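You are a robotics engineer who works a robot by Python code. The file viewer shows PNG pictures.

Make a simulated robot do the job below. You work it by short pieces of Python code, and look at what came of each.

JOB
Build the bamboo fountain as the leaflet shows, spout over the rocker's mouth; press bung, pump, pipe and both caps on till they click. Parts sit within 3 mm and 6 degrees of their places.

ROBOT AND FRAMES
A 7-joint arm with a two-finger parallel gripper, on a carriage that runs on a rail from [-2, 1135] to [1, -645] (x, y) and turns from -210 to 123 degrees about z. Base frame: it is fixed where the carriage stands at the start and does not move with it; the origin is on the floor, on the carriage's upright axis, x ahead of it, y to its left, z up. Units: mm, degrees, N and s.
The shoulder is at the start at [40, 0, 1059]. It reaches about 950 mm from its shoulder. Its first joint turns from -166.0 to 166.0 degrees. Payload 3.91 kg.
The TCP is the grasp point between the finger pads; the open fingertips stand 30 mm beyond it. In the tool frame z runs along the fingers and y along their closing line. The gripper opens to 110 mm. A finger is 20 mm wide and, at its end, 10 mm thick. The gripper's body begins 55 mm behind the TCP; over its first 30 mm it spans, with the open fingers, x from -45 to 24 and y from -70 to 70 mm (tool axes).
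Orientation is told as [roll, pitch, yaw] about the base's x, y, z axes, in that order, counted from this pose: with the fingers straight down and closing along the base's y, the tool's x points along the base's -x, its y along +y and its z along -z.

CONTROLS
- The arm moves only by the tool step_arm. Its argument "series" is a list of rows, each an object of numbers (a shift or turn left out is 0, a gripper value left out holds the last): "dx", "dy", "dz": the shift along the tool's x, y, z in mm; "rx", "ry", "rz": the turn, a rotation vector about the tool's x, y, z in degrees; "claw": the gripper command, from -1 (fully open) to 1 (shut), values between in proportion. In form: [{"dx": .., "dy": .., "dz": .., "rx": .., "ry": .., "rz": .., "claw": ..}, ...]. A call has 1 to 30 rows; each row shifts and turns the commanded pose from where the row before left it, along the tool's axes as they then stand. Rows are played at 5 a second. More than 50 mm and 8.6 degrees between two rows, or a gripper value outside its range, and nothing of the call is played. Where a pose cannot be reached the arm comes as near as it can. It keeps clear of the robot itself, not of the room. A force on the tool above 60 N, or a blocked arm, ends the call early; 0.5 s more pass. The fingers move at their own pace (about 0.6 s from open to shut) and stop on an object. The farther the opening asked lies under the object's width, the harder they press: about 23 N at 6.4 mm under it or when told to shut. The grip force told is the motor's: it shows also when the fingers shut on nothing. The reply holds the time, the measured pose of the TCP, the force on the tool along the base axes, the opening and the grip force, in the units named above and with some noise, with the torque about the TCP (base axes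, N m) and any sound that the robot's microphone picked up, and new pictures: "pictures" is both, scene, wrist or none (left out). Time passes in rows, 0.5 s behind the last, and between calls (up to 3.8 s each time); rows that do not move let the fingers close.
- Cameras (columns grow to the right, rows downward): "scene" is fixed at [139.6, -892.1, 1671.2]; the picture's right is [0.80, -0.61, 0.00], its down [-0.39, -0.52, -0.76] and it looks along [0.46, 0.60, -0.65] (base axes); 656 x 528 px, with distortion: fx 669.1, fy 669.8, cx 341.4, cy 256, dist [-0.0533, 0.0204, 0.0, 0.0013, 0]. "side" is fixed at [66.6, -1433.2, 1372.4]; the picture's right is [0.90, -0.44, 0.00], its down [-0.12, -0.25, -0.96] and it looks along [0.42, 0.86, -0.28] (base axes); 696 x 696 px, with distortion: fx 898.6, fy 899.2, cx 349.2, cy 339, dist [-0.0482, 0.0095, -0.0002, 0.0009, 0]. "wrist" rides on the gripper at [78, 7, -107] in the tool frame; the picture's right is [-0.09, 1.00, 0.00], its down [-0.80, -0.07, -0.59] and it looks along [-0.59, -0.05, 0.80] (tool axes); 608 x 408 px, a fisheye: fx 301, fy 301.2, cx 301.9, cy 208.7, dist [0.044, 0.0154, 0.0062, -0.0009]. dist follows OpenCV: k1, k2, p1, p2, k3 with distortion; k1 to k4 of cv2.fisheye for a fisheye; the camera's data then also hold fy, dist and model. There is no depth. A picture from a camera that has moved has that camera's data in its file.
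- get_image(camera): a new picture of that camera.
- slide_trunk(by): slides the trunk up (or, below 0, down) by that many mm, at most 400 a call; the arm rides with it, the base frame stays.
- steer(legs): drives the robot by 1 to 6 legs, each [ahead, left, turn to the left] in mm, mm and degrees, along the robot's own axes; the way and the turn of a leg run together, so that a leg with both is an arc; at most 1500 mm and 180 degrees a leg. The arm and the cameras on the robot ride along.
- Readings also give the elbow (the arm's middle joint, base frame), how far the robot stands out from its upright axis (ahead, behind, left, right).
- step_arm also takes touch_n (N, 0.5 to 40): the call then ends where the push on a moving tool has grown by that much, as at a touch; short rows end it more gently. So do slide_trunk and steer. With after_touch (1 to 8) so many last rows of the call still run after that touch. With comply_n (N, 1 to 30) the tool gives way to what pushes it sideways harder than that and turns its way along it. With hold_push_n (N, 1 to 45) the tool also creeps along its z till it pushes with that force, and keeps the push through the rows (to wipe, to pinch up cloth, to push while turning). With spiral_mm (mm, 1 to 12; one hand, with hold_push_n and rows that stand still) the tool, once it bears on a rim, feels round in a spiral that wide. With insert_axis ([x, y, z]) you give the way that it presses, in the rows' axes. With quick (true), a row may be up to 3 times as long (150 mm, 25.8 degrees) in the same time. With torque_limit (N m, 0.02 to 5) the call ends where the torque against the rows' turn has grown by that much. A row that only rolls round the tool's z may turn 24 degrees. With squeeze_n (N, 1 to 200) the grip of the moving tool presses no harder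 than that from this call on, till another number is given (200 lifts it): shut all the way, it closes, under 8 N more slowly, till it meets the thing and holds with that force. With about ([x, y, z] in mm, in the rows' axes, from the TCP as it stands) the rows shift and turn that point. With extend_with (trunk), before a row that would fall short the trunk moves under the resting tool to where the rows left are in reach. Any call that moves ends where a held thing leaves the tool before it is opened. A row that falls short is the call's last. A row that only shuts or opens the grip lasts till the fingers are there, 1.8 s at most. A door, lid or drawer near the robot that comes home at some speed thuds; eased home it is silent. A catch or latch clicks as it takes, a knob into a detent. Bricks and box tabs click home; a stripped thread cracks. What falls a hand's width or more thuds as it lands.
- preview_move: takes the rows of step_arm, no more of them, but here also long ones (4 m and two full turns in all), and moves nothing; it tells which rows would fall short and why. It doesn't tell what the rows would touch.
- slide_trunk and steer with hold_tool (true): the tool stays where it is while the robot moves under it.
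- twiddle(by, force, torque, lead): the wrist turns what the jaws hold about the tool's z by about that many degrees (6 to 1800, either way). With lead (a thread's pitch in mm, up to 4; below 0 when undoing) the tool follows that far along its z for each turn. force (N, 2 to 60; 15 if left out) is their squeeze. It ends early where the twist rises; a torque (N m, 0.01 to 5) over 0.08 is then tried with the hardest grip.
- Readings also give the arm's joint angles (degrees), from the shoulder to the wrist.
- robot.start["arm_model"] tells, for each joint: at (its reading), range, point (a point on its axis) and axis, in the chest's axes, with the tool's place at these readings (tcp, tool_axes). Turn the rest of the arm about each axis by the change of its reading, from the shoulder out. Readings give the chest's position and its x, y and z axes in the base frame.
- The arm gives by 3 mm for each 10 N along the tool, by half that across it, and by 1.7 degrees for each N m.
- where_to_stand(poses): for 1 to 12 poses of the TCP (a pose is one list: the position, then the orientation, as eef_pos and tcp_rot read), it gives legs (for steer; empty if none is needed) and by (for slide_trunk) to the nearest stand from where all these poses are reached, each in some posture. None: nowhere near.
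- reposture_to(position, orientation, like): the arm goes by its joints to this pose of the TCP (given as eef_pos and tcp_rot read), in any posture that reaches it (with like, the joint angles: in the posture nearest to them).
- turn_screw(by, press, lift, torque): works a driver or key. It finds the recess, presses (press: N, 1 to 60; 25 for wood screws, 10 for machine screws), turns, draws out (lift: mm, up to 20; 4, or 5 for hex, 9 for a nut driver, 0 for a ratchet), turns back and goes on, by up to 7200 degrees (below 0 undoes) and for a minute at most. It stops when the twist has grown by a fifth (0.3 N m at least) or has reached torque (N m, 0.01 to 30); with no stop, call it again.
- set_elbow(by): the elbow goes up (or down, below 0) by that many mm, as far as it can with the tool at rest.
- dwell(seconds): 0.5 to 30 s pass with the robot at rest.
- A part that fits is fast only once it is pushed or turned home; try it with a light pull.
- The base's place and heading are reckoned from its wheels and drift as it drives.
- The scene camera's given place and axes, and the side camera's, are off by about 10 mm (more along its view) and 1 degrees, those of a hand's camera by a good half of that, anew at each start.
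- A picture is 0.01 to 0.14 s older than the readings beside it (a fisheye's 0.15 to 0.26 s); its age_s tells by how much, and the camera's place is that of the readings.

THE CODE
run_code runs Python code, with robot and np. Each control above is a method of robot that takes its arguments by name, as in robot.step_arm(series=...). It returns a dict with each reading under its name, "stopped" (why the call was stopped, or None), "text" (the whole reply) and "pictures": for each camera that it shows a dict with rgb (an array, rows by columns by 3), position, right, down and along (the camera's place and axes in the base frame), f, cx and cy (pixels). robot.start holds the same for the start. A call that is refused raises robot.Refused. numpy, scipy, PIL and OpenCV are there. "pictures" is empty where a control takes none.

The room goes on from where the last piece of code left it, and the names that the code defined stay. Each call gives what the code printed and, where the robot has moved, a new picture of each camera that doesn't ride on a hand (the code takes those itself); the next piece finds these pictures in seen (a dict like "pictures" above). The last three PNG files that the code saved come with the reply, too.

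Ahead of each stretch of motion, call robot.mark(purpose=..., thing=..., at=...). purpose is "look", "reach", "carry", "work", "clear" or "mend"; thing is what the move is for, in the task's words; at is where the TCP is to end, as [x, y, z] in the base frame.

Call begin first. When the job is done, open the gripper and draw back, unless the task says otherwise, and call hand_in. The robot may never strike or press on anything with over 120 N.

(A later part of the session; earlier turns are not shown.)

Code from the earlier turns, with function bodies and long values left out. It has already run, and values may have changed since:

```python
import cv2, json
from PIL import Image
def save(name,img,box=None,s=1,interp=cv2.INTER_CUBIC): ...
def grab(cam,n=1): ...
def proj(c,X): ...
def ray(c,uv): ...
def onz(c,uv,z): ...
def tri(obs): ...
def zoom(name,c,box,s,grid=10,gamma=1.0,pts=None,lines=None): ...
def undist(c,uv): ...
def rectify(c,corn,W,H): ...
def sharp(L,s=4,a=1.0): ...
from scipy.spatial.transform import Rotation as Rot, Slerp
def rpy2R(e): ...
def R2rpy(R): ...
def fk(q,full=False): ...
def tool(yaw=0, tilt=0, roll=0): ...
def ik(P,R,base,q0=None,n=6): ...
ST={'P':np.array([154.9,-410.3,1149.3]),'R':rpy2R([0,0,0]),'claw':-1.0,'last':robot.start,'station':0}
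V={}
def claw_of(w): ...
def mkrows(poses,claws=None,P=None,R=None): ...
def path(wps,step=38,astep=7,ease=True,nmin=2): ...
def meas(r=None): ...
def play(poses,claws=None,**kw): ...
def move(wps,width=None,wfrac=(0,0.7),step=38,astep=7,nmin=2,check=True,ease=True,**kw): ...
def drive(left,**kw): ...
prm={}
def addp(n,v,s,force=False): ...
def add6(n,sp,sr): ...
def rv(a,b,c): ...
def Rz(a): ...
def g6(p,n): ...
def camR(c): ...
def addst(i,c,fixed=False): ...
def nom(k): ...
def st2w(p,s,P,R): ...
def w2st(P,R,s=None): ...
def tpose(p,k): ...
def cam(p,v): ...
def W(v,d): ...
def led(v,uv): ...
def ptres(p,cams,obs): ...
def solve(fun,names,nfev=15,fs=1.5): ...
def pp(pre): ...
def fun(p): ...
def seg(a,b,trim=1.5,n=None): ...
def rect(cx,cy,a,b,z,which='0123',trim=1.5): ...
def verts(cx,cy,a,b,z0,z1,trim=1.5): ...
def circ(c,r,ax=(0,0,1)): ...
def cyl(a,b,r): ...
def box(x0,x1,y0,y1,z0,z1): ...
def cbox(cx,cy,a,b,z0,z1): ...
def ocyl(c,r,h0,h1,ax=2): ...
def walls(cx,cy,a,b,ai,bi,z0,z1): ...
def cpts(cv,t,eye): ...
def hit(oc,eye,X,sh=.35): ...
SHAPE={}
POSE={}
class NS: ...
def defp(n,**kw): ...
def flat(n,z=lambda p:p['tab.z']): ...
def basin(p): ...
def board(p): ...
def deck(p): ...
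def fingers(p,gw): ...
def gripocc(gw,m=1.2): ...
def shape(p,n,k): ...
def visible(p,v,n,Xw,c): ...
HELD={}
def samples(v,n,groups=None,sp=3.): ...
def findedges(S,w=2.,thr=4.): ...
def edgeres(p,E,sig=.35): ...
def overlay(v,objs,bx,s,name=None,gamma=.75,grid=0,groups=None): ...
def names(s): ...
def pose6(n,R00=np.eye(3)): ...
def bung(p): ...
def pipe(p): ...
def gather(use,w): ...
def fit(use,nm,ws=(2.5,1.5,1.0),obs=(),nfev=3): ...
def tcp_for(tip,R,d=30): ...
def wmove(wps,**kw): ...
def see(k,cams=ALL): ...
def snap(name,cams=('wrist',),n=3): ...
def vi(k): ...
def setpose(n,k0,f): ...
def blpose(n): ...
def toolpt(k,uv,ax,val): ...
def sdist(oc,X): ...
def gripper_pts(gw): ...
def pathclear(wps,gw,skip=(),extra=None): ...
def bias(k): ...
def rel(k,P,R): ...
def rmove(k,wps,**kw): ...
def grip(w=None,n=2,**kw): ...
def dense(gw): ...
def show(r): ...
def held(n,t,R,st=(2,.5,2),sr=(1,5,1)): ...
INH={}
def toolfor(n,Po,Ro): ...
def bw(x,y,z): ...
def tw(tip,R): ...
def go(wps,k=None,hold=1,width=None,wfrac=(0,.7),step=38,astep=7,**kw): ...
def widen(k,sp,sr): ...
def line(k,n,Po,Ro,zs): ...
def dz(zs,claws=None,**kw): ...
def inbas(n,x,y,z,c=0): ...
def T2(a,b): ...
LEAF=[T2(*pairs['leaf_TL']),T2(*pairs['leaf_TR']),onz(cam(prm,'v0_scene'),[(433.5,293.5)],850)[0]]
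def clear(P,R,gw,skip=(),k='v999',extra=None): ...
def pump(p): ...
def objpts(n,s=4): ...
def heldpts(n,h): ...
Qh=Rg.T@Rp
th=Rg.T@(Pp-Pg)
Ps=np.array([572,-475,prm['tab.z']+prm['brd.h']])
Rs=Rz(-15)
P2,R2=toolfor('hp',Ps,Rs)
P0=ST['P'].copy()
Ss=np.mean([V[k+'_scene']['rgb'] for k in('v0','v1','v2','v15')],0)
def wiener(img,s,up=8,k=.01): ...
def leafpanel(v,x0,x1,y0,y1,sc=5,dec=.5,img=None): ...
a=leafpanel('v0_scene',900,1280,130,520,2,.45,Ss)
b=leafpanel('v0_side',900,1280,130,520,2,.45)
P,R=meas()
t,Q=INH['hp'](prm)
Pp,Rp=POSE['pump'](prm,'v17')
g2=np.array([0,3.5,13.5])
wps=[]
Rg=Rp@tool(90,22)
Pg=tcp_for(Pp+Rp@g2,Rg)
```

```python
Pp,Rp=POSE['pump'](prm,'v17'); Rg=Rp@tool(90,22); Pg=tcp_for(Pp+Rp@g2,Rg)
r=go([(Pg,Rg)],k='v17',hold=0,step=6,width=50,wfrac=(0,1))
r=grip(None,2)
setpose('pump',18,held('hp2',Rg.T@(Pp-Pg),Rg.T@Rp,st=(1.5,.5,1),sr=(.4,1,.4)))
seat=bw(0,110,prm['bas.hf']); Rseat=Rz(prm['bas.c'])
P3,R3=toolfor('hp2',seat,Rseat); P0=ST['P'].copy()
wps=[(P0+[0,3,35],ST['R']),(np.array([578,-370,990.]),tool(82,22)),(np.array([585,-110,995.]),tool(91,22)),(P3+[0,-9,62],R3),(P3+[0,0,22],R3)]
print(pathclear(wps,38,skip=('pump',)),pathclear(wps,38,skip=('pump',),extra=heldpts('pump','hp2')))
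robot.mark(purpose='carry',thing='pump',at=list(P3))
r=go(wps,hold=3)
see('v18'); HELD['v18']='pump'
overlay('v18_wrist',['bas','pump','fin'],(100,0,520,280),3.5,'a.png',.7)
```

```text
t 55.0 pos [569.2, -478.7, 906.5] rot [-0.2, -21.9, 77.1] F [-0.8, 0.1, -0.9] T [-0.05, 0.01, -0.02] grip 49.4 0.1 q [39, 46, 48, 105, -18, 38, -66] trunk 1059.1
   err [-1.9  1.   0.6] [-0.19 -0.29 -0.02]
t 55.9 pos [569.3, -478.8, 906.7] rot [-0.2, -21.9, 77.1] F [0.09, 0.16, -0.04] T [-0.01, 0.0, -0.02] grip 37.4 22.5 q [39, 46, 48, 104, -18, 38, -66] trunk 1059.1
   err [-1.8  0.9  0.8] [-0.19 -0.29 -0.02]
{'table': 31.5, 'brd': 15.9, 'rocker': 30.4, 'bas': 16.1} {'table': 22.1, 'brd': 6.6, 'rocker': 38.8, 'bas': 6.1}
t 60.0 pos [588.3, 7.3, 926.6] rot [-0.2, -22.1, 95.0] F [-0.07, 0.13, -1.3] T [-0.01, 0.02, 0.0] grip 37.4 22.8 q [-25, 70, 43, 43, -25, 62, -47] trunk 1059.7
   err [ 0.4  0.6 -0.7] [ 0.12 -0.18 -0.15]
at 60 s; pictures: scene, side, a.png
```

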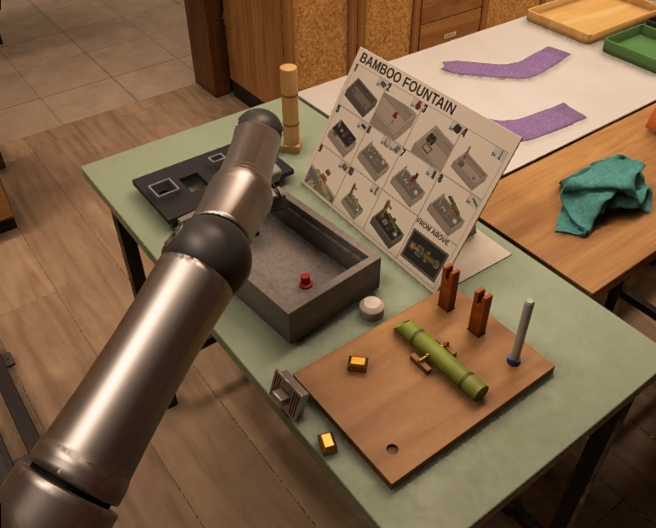

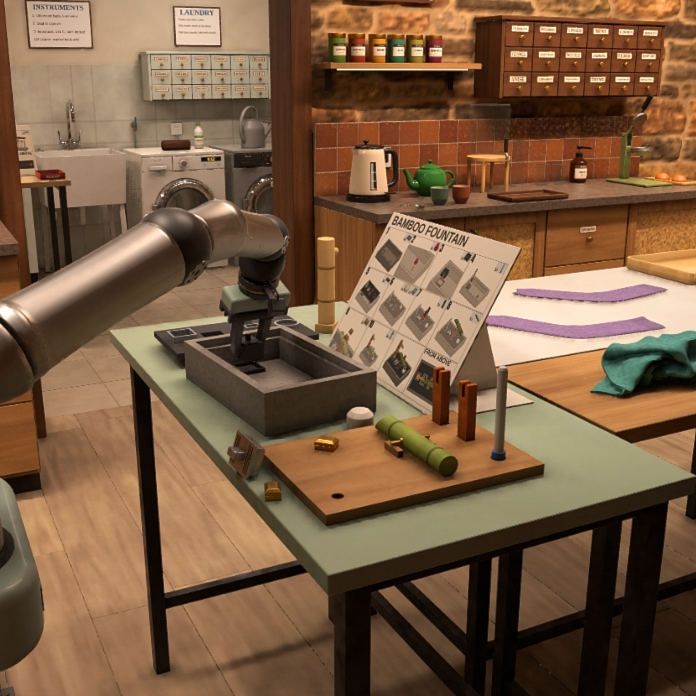

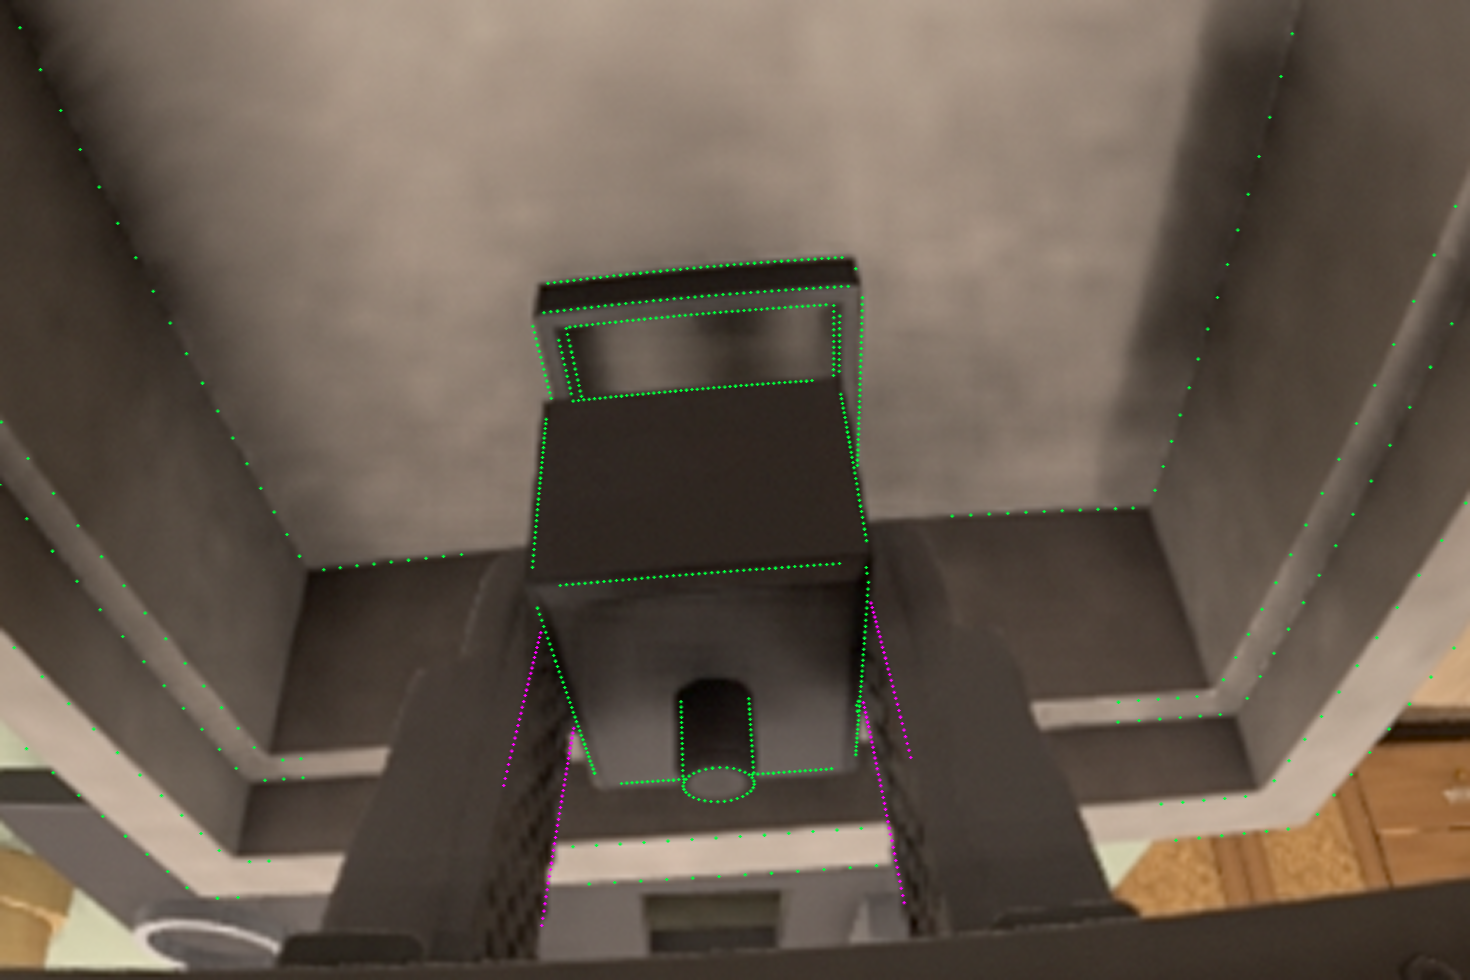

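```python
defp('pump',a=(19,.1),b=(23,.1),h=(32,.4),ch=(2,.7),nr=(4.6,.4),nh=(14,.7),g0=(11,.01),g1=(27,.01))
def pump(p):
    o=NS(p,'pump'); G=[]
    for i in range(-2,3):
        for s in(-1,1): G.append(seg((-o.a-.2,i*o.gp+s*o.gw,o.g0),(-o.a-.2,i*o.gp+s*o.gw,o.g1),1))
    return {'gr':G,'top':rect(0,0,o.a-o.ch,o.b-o.ch,o.h,trim=3),'sh':rect(0,0,o.a,o.b,o.h-o.ch,trim=3),'bot':rect(0,0,o.a,o.b,0,trim=3),'vert':verts(0,0,o.a,o.b,0,o.h-o.ch,2),'nip':cyl((0,0,o.h),(0,0,o.h+o.nh-1.5),o.nr)},[cbox(0,0,o.a,o.b,0,o.h-o.ch),cbox(0,0,o.a-o.ch,o.b-o.ch,0,o.h),ocyl((0,0,0),o.nr,o.h,o.h+o.nh)]
SHAPE['pump']=pump
fit({'v18_wrist':'bas'},'v18',ws=(2.5,1.5))
fit({'v18_wrist':'bas pump','v17_wrist':'pump brd','v17_side':'pump fin','v18_side':'pump','v16_wrist':'pump','v15_wrist':'pump brd'},'v18 v17 v15 hp2 pu hp pump',ws=(2,1.5,1.2))
pp('v17 v18 pump pu hp2')
Po,Ro=POSE['pump'](prm,'v18'); print(Rseat.T@(Po-seat),np.degrees(Rot.from_matrix(Rseat.T@Ro).as_rotvec()),bias('v18')[0])
a=overlay('v18_wrist',['bas','pump'],(235,60,365,240),6,None,.55); b=overlay('v18_side',['bas','pump'],(225,320,285,380),18,None,.55)
Image.fromarray(np.hstack([a,b])).save('a.png')
```

```text
w 2.5 n 354 mad 0.33
w 1.5 n 351 mad 0.35
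w 2 n 1247 mad 0.38
w 1.5 n 1225 mad 0.37
w 1.2 n 1211 mad 0.36
v17 x=-0.01(0.11) y=-1.73(0.09) z=-0.39(0.11) a=0.21(0.05) b=-0.04(0.04) c=0.05(0.04)
v18 x=0.14(0.06) y=-0.32(0.07) z=0.41(0.03) a=0.12(0.03) b=0.02(0.03) c=0.06(0.04)
pump x=654.81(0.24) y=-588.25(0.13) c=18.64(0.17) a=19.29(0.04) b=23.08(0.04) h=31.87(0.08) nr=4.92(0.03) nh=14.00(0.70) nx=0.00(1.00) ny=0.00(1.00) gp=7.01(0.01) gw=1.16(0.02) g0=11.00(0.01) g1=27.00(0.01) ch=2.14(0.04)
pu x=572.14(0.13) y=-472.32(0.17) c=-14.76(0.12)
hp2 x=8.62(0.13) y=-0.06(0.08) z=39.97(0.21) a=-0.08(0.17) b=0.41(0.26) c=0.34(0.11)
[ 1.41 -0.52 22.78] [-0.21 -0.01 -0.4 ] [ 1.18  0.21 -0.28]
at 60 s; pictures: a.png
```

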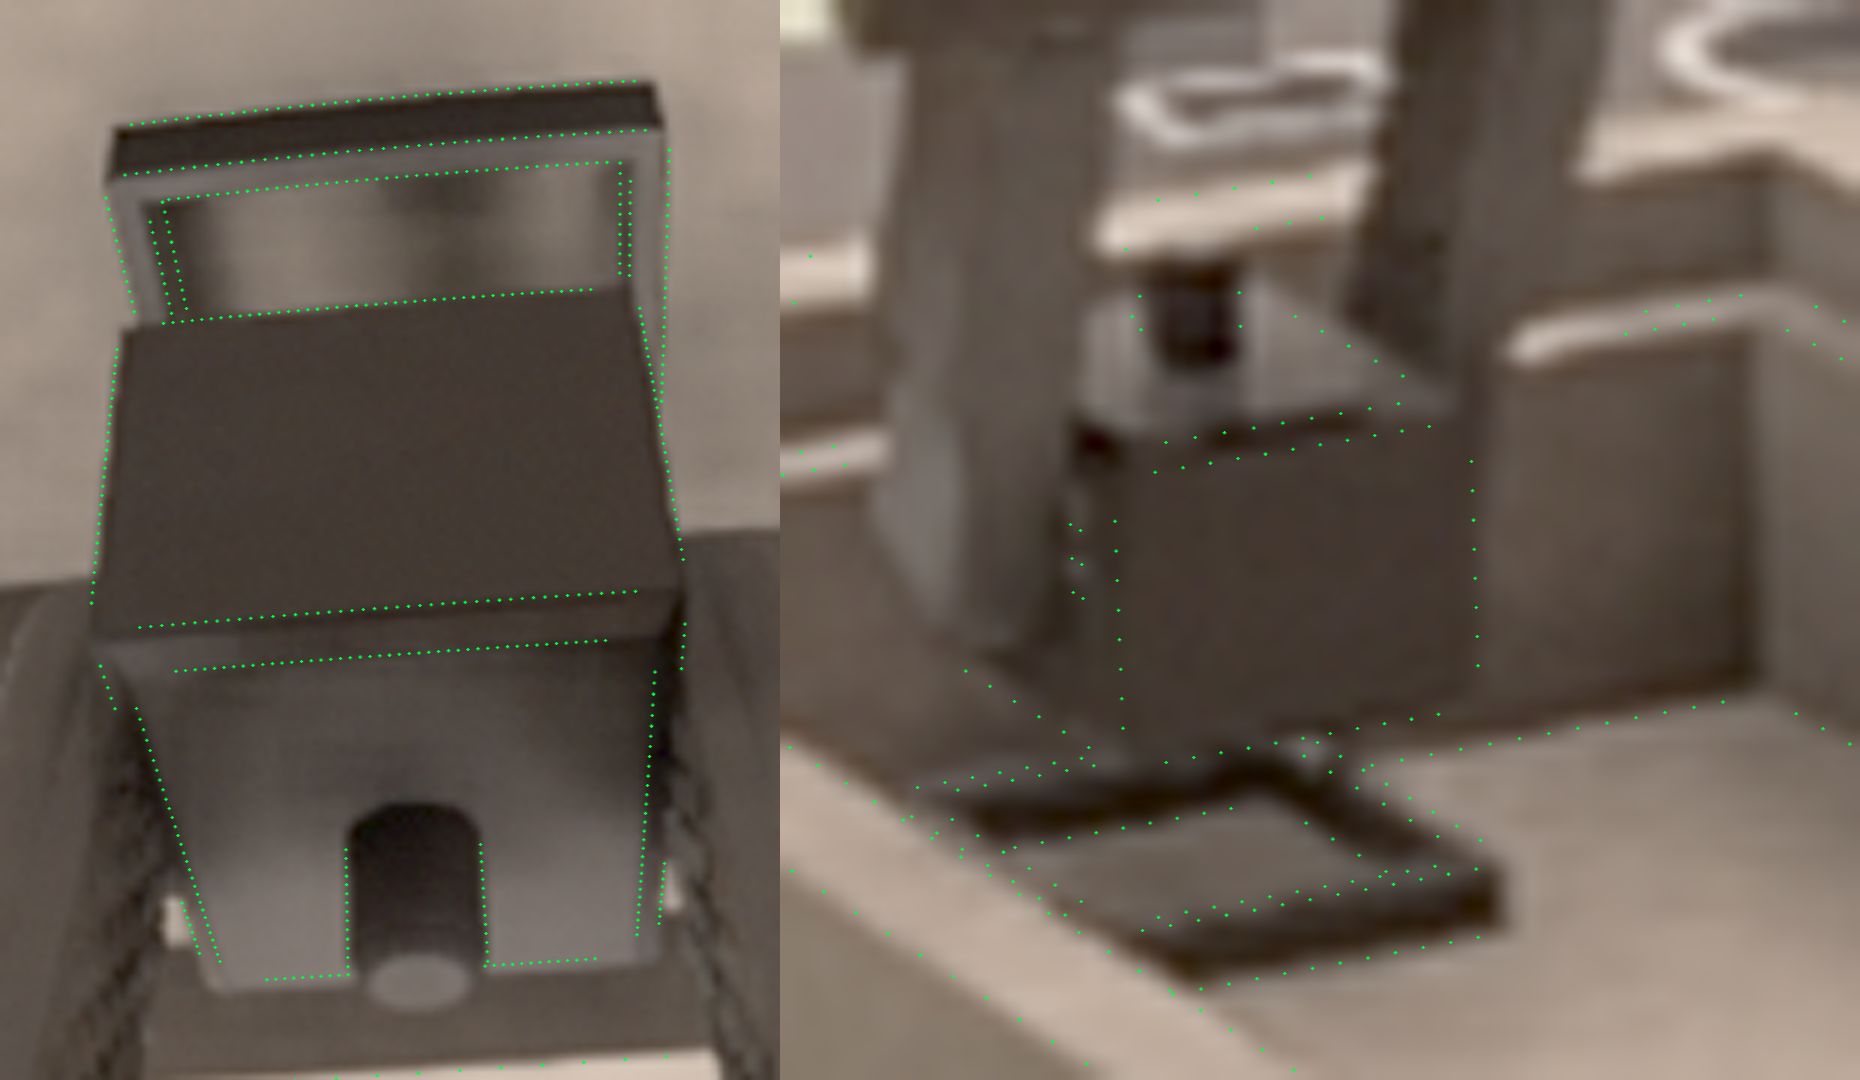

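```python
r=play(line('v18','hp2',seat,Rseat,[17,12,9.5,9.5,9.5,9.5]))
see('v19'); HELD['v19']='pump'
fit({'v19_wrist':'bas'},'v19',ws=(2.5,1.5))
Po,Ro=POSE['pump'](prm,'v19'); print(Rseat.T@(Po-seat),np.degrees(Rot.from_matrix(Rseat.T@Ro).as_rotvec()),bias('v19')[0])
a=overlay('v19_wrist',['bas','pump'],(235,60,365,240),6,'a.png',.55)
```

```text
t 61.3 pos [586.8, 6.8, 914.8] rot [-0.2, -22.1, 95.6] F [-0.3, -0.06, -0.94] T [-0.02, 0.01, 0.01] grip 37.4 22.9 q [-25, 70, 43, 45, -25, 60, -48] trunk 1059.7
   err [ 0.2 -0.2  0.8] [-0.09 -0.21  0.05]
w 2.5 n 272 mad 0.41
w 1.5 n 292 mad 0.39
[-1.75 -0.19 10.18] [-0.24  0.02  0.11] [-0.54  0.03  0.44]
at 61 s; pictures: scene, side, a.png
```

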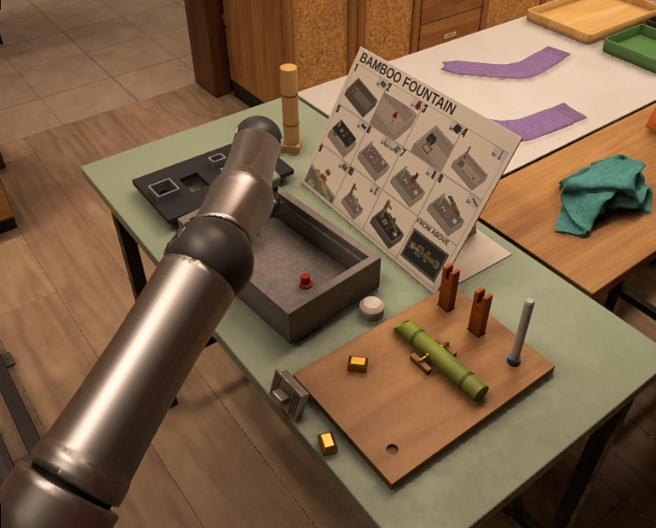

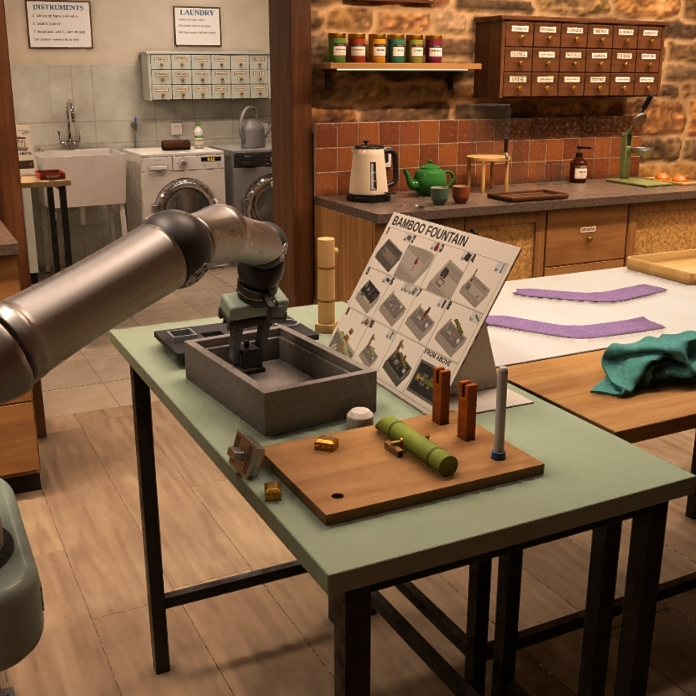

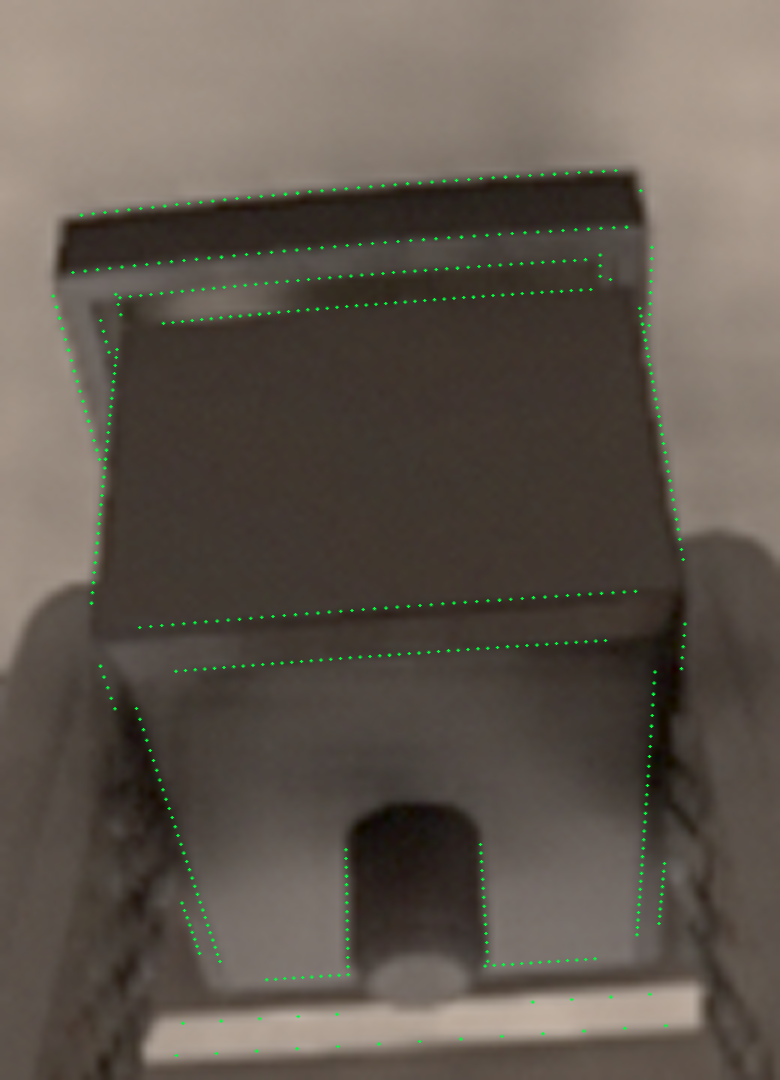

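```python
def off(k,n,Pt,Rt):
    Po,Ro=POSE[n](prm,k); d=Rt.T@(Po-Pt); a=np.degrees(Rot.from_matrix(Rt.T@Ro).as_rotvec()); print(k,'offset',d,'rot',a,'bias',bias(k)[0]); return d
def nudge(d,zs,hold=0,**kw):
    P0=ST['P'].copy(); R=ST['R']; zs=list(zs)+[zs[-1]]*hold
    return play([(P0+np.array([d[0],d[1],z]),R) for z in zs],**kw)
r=nudge(Rseat@np.array([1.3,0.15,0]),[-1,-2],hold=3)
see('v20'); HELD['v20']='pump'
fit({'v20_wrist':'bas'},'v20',ws=(2.5,1.5)); d=off('v20','pump',seat,Rseat)
a=overlay('v20_wrist',['bas','pump'],(235,60,365,180),6,'a.png',.55)
```

```text
t 62.4 pos [587.0, 7.4, 912.0] rot [-0.2, -22.1, 95.6] F [-0.08, 0.41, -0.99] T [0.01, -0.01, 0.01] grip 37.4 23.0 q [-25, 71, 43, 44, -25, 60, -48] trunk 1059.7
   err [-0.8  0.2  0. ] [-0.09 -0.21  0.05]
w 2.5 n 289 mad 0.39
w 1.5 n 293 mad 0.41
v20 offset [-0.05 -0.06  7.29] rot [-0.26 -0.02  0.1 ] bias [-0.17  0.06 -0.45]
at 62 s; pictures: scene, side, a.png
```

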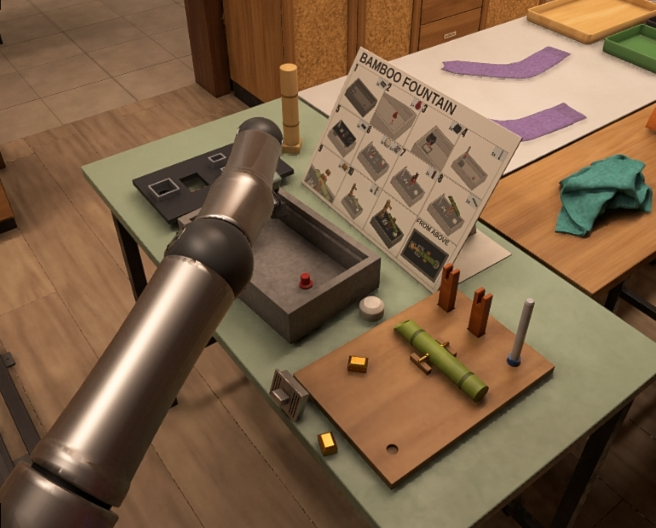

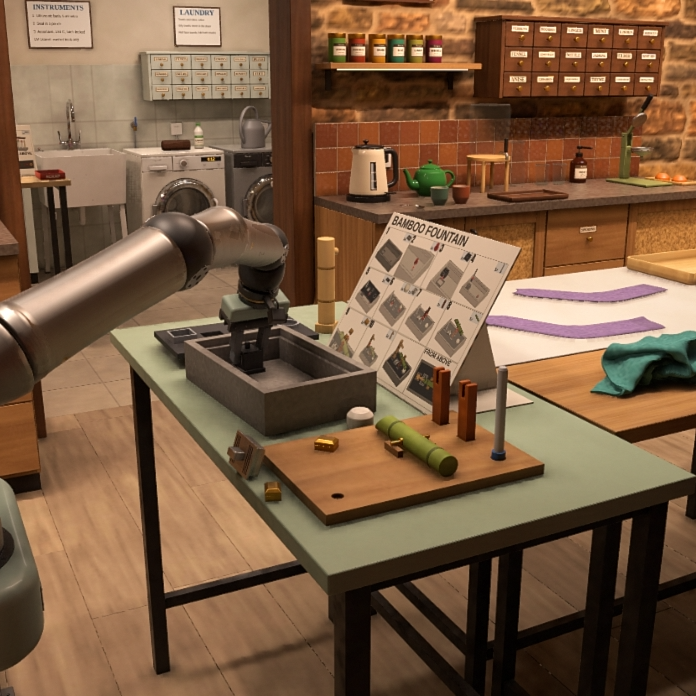

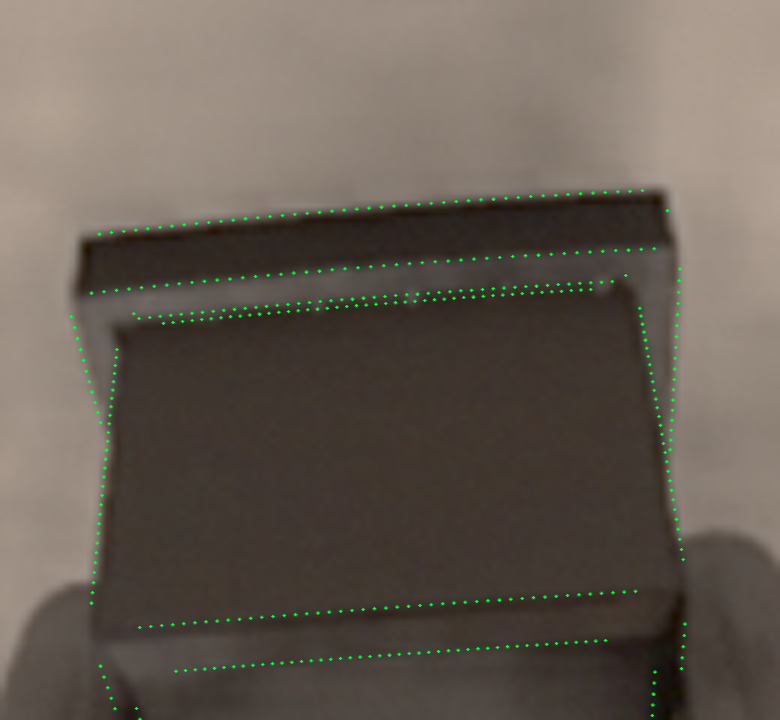

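```python
robot.mark(purpose='work',thing='pump',at=list(P3))
z0=meas()[0][2]
r=dz([-2,-4,-6,-7.5,-9,-10.5,-12,-13],touch_n=18); print('sank',z0-meas()[0][2])
```

```text
t 64.2 pos [587.6, 9.4, 904.0] rot [-0.2, -22.2, 95.6] F [1.7, 5.7, 8.5] T [-0.2, 0.08, -0.01] grip 37.4 23.0 q [-25, 71, 43, 44, -25, 60, -48] trunk 1059.9
   >> heard: snap
   err [-0.2  2.2  5. ] [ 0.01 -0.2   0.05]
sank 8.0
at 64 s; pictures: scene, side
```

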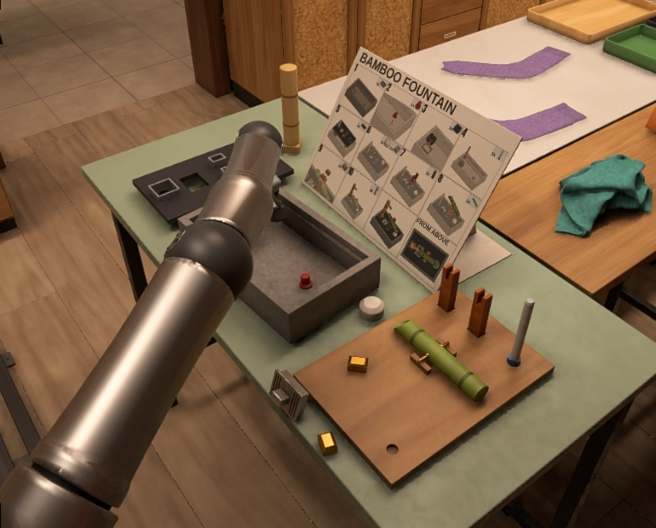

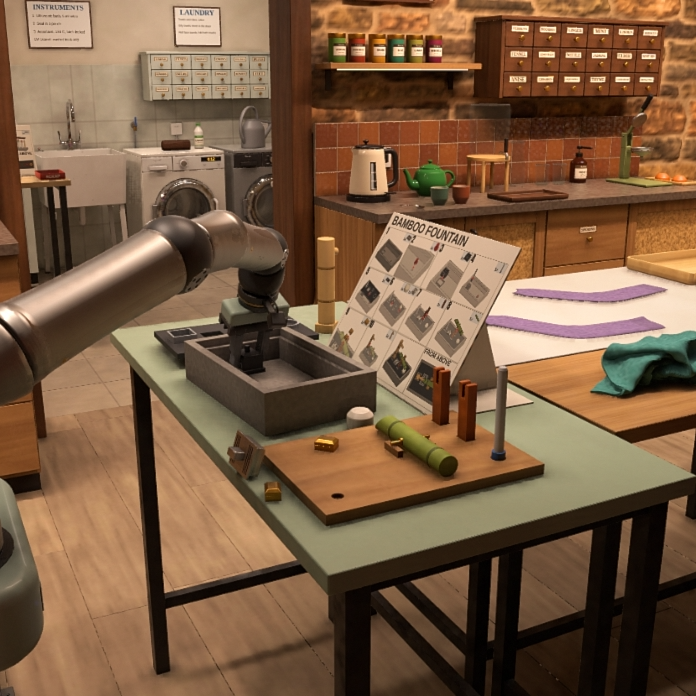

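```python
z0=meas()[0][2]
r=nudge([0,1.2],[3,5.5,7.5],hold=2); print('rose',meas()[0][2]-z0)
```

```text
t 65.3 pos [587.6, 9.4, 904.0] rot [-0.2, -22.1, 95.6] F [0.1, -0.31, -1.91] T [0.05, -0.02, 0.03] grip 37.4 23.3 q [-25, 71, 43, 44, -25, 60, -48] trunk 1059.6
   err [-0.2  1.  -2.5] [-0.09 -0.21  0.05]
rose 0.0
at 65 s; pictures: scene, side
```

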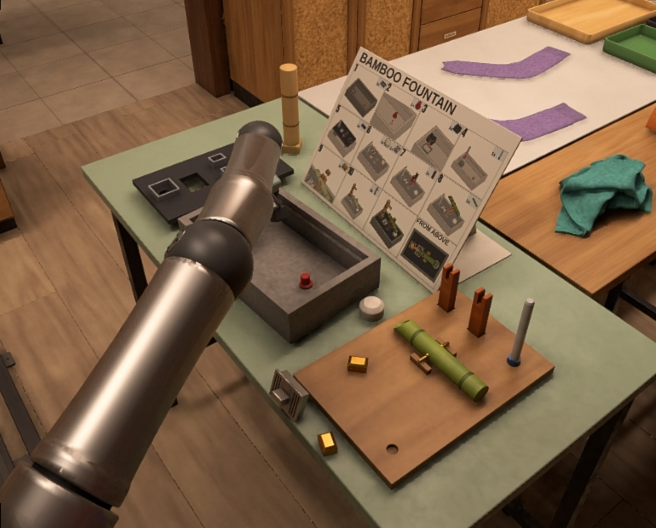

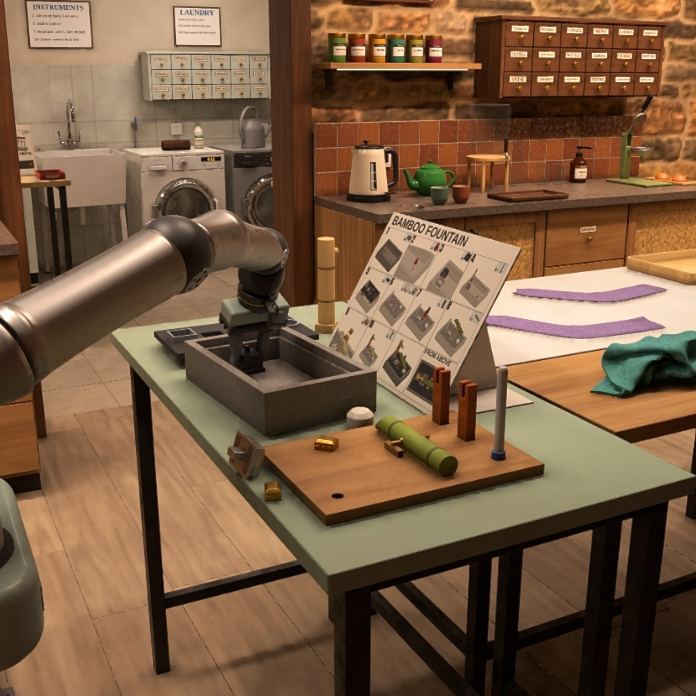

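```python
r=nudge([0,0],[2],hold=2); rose=meas()[0][2]-z0; print('rose',rose)
assert rose<1.6 and r['mean force'][2]<-3
setpose('pump',21,inbas('pump',0,110,lambda p:p['bas.hf']))
P0,R0c=ST['P'].copy(),ST['R']
robot.mark(purpose='clear',thing='pump',at=list(P0+[0,0,60]))
r=play([(P0+[0,0,-3.5],R0c),(P0+[0,0,-3.5],R0c),(P0+[0,-2,8],R0c)],[claw_of(44),claw_of(52),None])
Rg=tool(3,25); gpt=np.array([prm['pipe.x'],prm['pipe.y'],946.]); Pg=gpt-14*Rg[:,2]
wps=[(P0+[0,-20,65],R0c),(np.array([610,-190,1020.]),tool(60,24)),(np.array([665,-440,1015.]),tool(14,25)),(Pg+[-42,-2,18],Rg)]
print(pathclear(wps,52),clear(Pg,Rg,40))
robot.mark(purpose='reach',thing='pipe',at=list(Pg))
r=go(wps,hold=3,width=40,wfrac=(.4,.8))
see('v21')
overlay('v21_wrist',['brd','pipe','fin'],(100,0,520,280),3.5,'a.png',.7)
```

```text
t 66.0 pos [587.6, 9.5, 904.0] rot [-0.2, -22.1, 95.6] F [-2.84, -3.82, -6.79] T [0.1, -0.06, -0.05] grip 37.4 22.8 q [-25, 71, 43, 44, -25, 60, -48] trunk 1059.7
   err [-0.2  1.1 -4.5] [-0.09 -0.21  0.05]
rose 0.0
t 67.0 pos [588.4, 8.5, 916.5] rot [-0.2, -22.1, 95.6] F [0.5, 0.7, -0.7] T [0.03, 0.01, 0.03] grip 51.2 0.1 q [-25, 70, 43, 43, -25, 61, -48] trunk 1059.7
   err [0.6 2.1 0. ] [-0.09 -0.21  0.05]
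{'bas': 17.0, 'pump': 7.1, 'pipe': 29.8, 'up2': 25.0} {'pipe': 13.9, 'up2': 19.9}
t 71.3 pos [713.2, -511.8, 977.5] rot [0.2, -25.1, 2.7] F [0.33, 0.25, -0.01] T [-0.01, 0.0, 0.0] grip 40.4 0.0 q [9, 39, 14, 86, -15, 32, 8] trunk 1058.8
   err [-0.4 -0.8  0.8] [ 0.19 -0.09 -0.22]
at 71 s; pictures: scene, side, a.png
```

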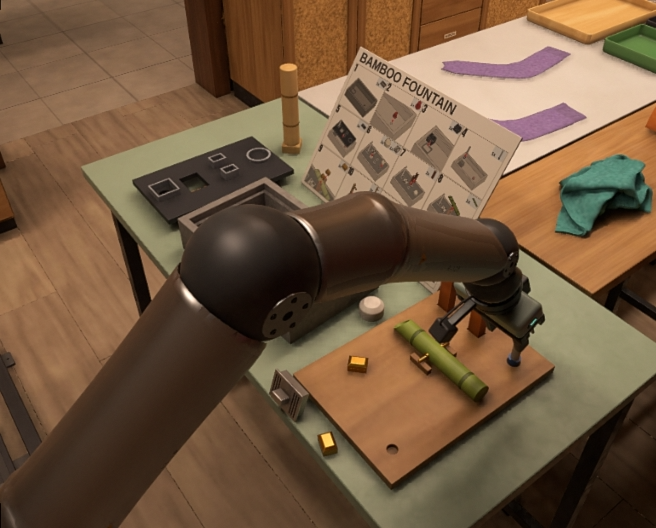

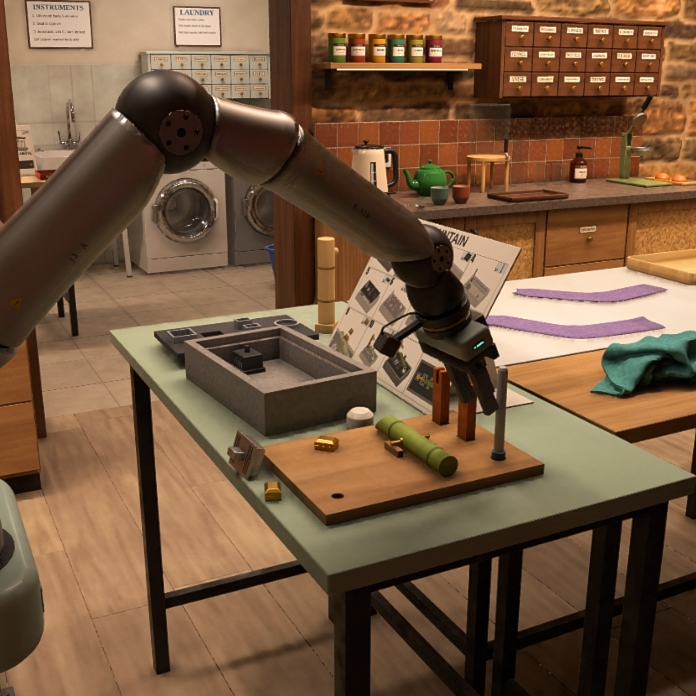

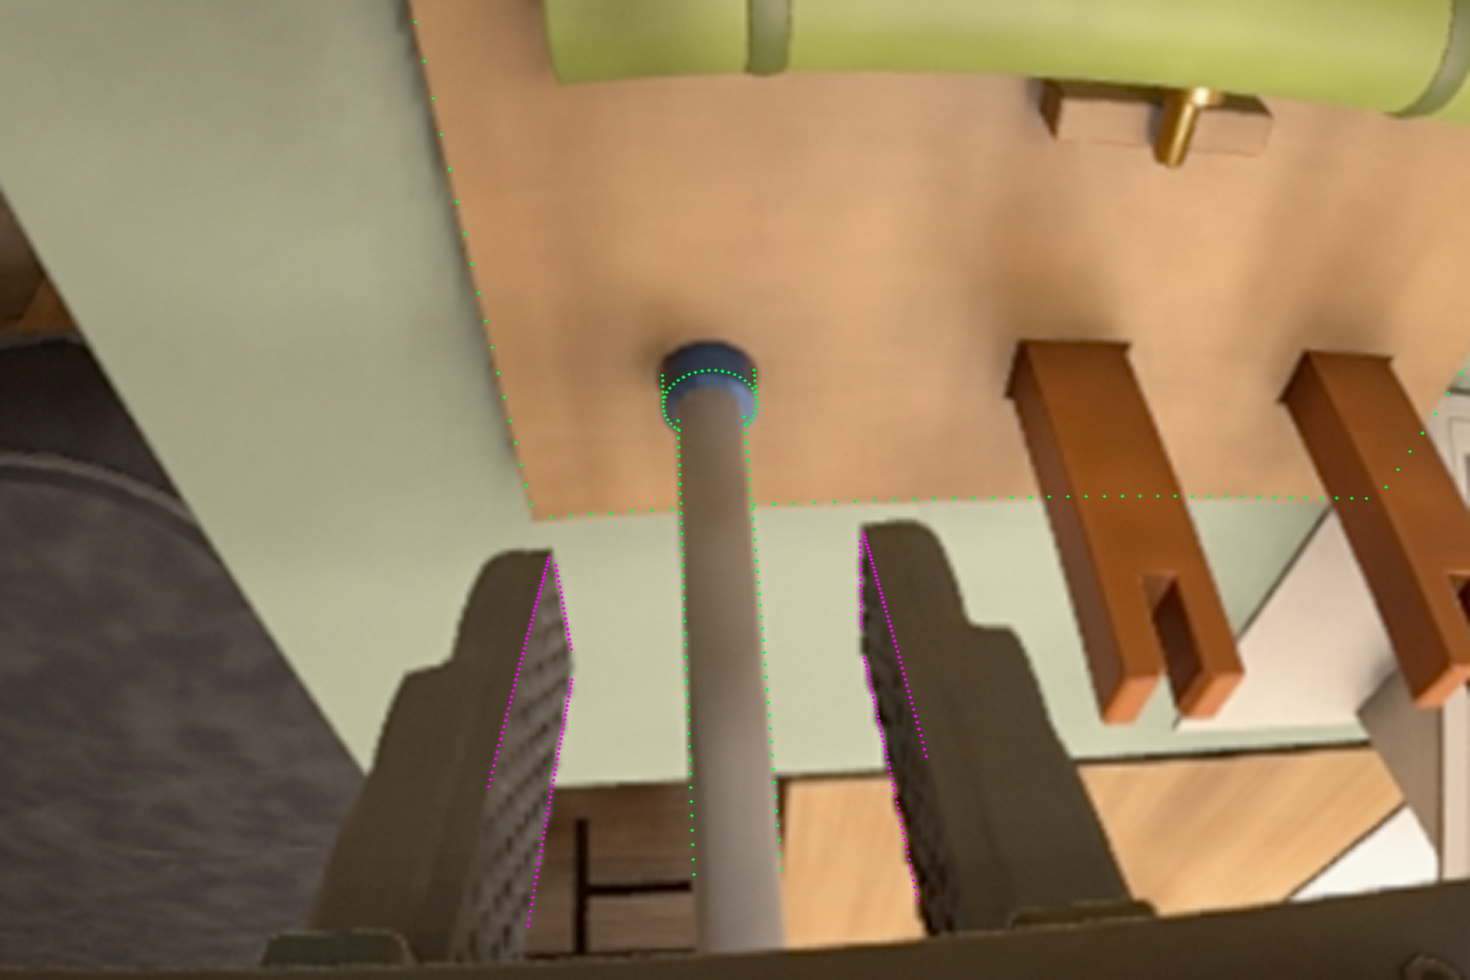

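```python
fit({'v21_wrist':'brd pipe'},'v21',ws=(2.5,1.5))
Pq=np.array([prm['pipe.x'],prm['pipe.y'],prm['tab.z']])
r=go([(Pg,Rg)],k='v21',hold=0,step=18,width=26,wfrac=(.5,1))
r=grip(None,2)
defp('pipe',b0=(4,4))
def pipe(p):
    o=NS(p,'pipe')
    return {'side':cyl((0,0,o.ch+2),(0,0,o.h-5),o.r),'top':[circ((0,0,o.h),o.r-2)],'col':cyl((0,0,o.b0),(0,0,o.ch),o.cr)+[circ((0,0,o.ch),o.cr)],'bot':[circ((0,0,o.b0),o.cr)]},[ocyl((0,0,0),o.r,o.b0,o.h-3),ocyl((0,0,0),o.cr,o.b0,o.ch)]
SHAPE['pipe']=pipe
setpose('pipe',22,held('hq',Rg.T@(Pq-Pg),Rg.T,st=(1.5,1,1),sr=(.7,1.5,.7)))
nip=bw(0,110,prm['bas.hf']+32); P0=ST['P'].copy()
P3,R3=toolfor('hq',nip+[0,0,22],Rz(7))
wps=[(P0+[0,0,30],ST['R']),(P0+[-22,15,85],tool(4,25)),(np.array([640,-330,1065.]),tool(6,25)),(P3+[5,-60,24],R3),(P3,R3)]
print(pathclear(wps,14,skip=('pipe',)),pathclear(wps,14,skip=('pipe',),extra=heldpts('pipe','hq')))
robot.mark(purpose='carry',thing='pipe',at=list(P3-[0,0,26]))
r=go(wps,hold=3)
see('v22'); HELD['v22']='pipe'
overlay('v22_wrist',['bas','pipe','pump','fin'],(100,0,520,280),3.5,'a.png',.7)
```

```text
w 2.5 n 161 mad 0.28
w 1.5 n 159 mad 0.29
t 72.7 pos [755.8, -508.4, 959.3] rot [-0.5, -25.2, 3.0] F [0.3, -0.6, -0.4] T [0.02, -0.02, 0.01] grip 25.5 0.1 q [7, 46, 14, 75, -15, 35, 8] trunk 1058.8
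   err [-0.9  0.4  1.2] [-0.24 -0.25 -0.38]
t 73.4 pos [756.3, -508.9, 958.6] rot [-0.3, -25.1, 3.0] F [-0.14, -0.16, 0.28] T [0.0, 0.01, -0.05] grip 13.3 23.0 q [7, 46, 14, 75, -15, 35, 8] trunk 1058.8
   err [-0.4 -0.1  0.5] [-0.07 -0.14 -0.29]
{'up2': 33.5} {'table': 9.4, 'brd': -6.2, 'up2': 23.5, 'bas': 25.3, 'pump': 12.1}
t 77.9 pos [582.3, 12.7, 1026.8] rot [-0.1, -25.2, 9.6] F [0.23, 0.3, -0.62] T [-0.01, 0.03, 0.01] grip 13.3 22.8 q [-45, 55, 10, 48, -28, 61, 50] trunk 1059.3
   err [ 0.9 -0.7 -0.3] [-0.06 -0.21 -0.44]
at 78 s; pictures: scene, side, a.png
```

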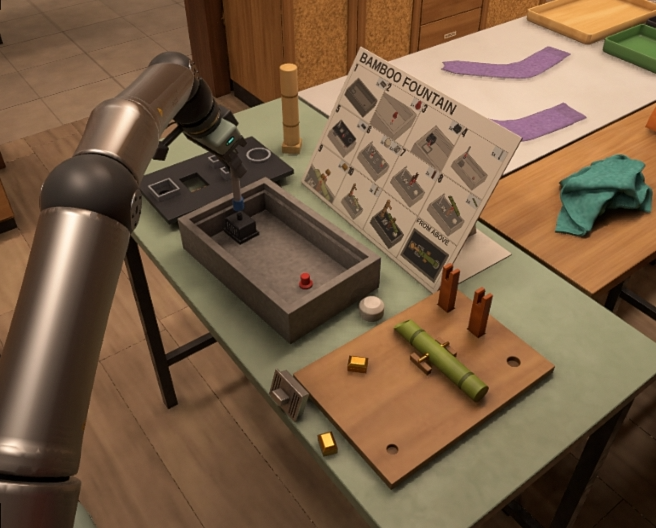

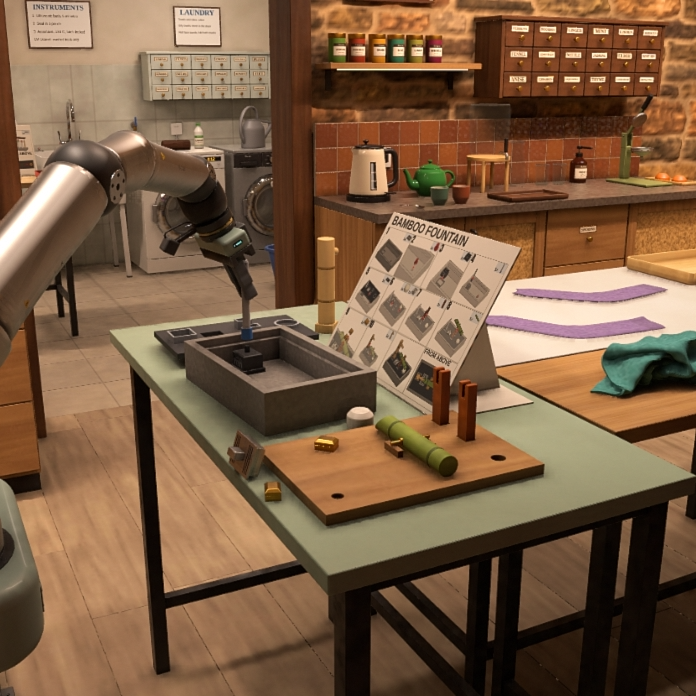

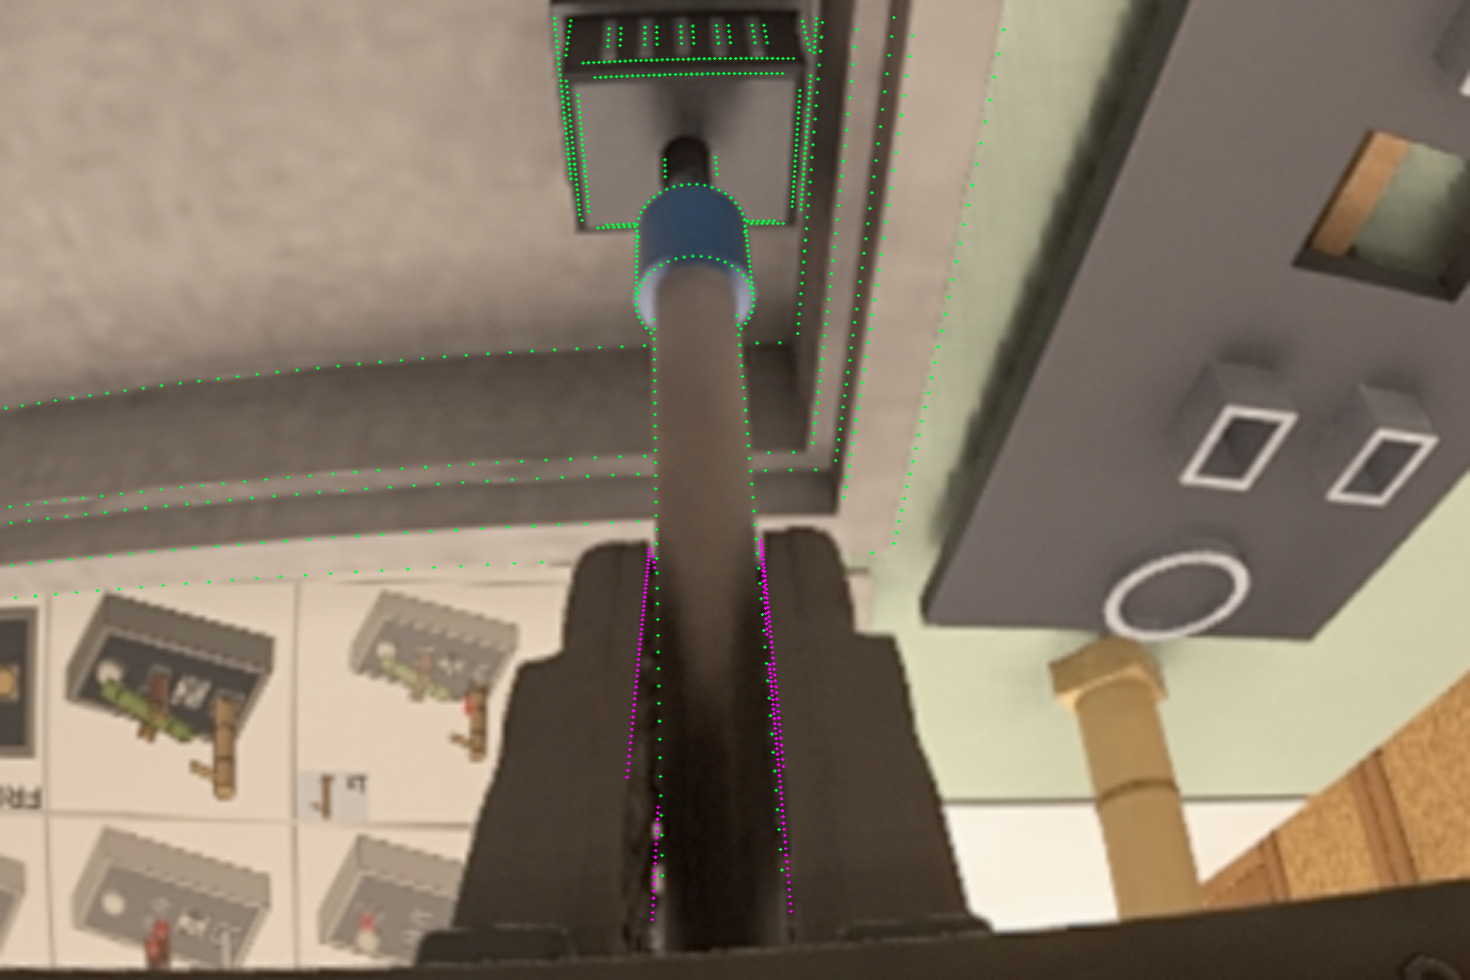

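```python
old={k:prm[k] for k in names('bas')}
fit({'v22_scene':'bas:top,vert,in','v22_side':'bas:top,vert,in'},'bas.x bas.y bas.c',ws=(1.5,)); print([round(prm[k]-old[k],2) for k in('bas.x','bas.y','bas.c')])
prm.update(old)
fit({'v22_wrist':'bas pump deck'},'v22',ws=(2.5,1.5))
fit({'v22_wrist':'bas pump deck pipe','v22_scene':'pipe','v22_side':'pipe'},'v22 hq pipe.b0',ws=(2,1.5,1.2)); pp('v22 hq pipe')
d=off('v22','pipe',nip,Rz(7))
a=overlay('v22_wrist',['pipe','pump'],(255,0,345,120),7,None,.6); b=overlay('v22_side',['pipe','pump'],(225,300,270,370),12,None,.55); c=overlay('v22_scene',['pipe','pump'],(217,175,262,245),12,None,.55)
Image.fromarray(np.hstack([a,b,c])).save('a.png')
```

```text
w 1.5 n 568 mad 0.11
[-0.01, 0.14, -0.02]
w 2.5 n 997 mad 0.33
w 1.5 n 980 mad 0.33
w 2 n 1165 mad 0.36
w 1.5 n 1141 mad 0.35
w 1.2 n 1110 mad 0.34
v22 x=-0.28(0.09) y=0.98(0.04) z=-0.11(0.04) a=-0.01(0.01) b=-0.07(0.03) c=0.09(0.02)
hq x=41.41(0.17) y=0.19(0.06) z=101.71(0.22) a=-0.08(0.30) b=-0.52(0.28) c=0.04(0.64)
pipe x=761.47 y=-508.69 c=0.00 h=148.12 r=6.81 cr=9.77 ch=25.88 b0=5.88(0.30)
v22 offset [ 0.74  0.68 21.16] rot [ 0.   -0.8  -0.36] bias [ 0.56  0.84 -0.38]
at 78 s; pictures: a.png
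```

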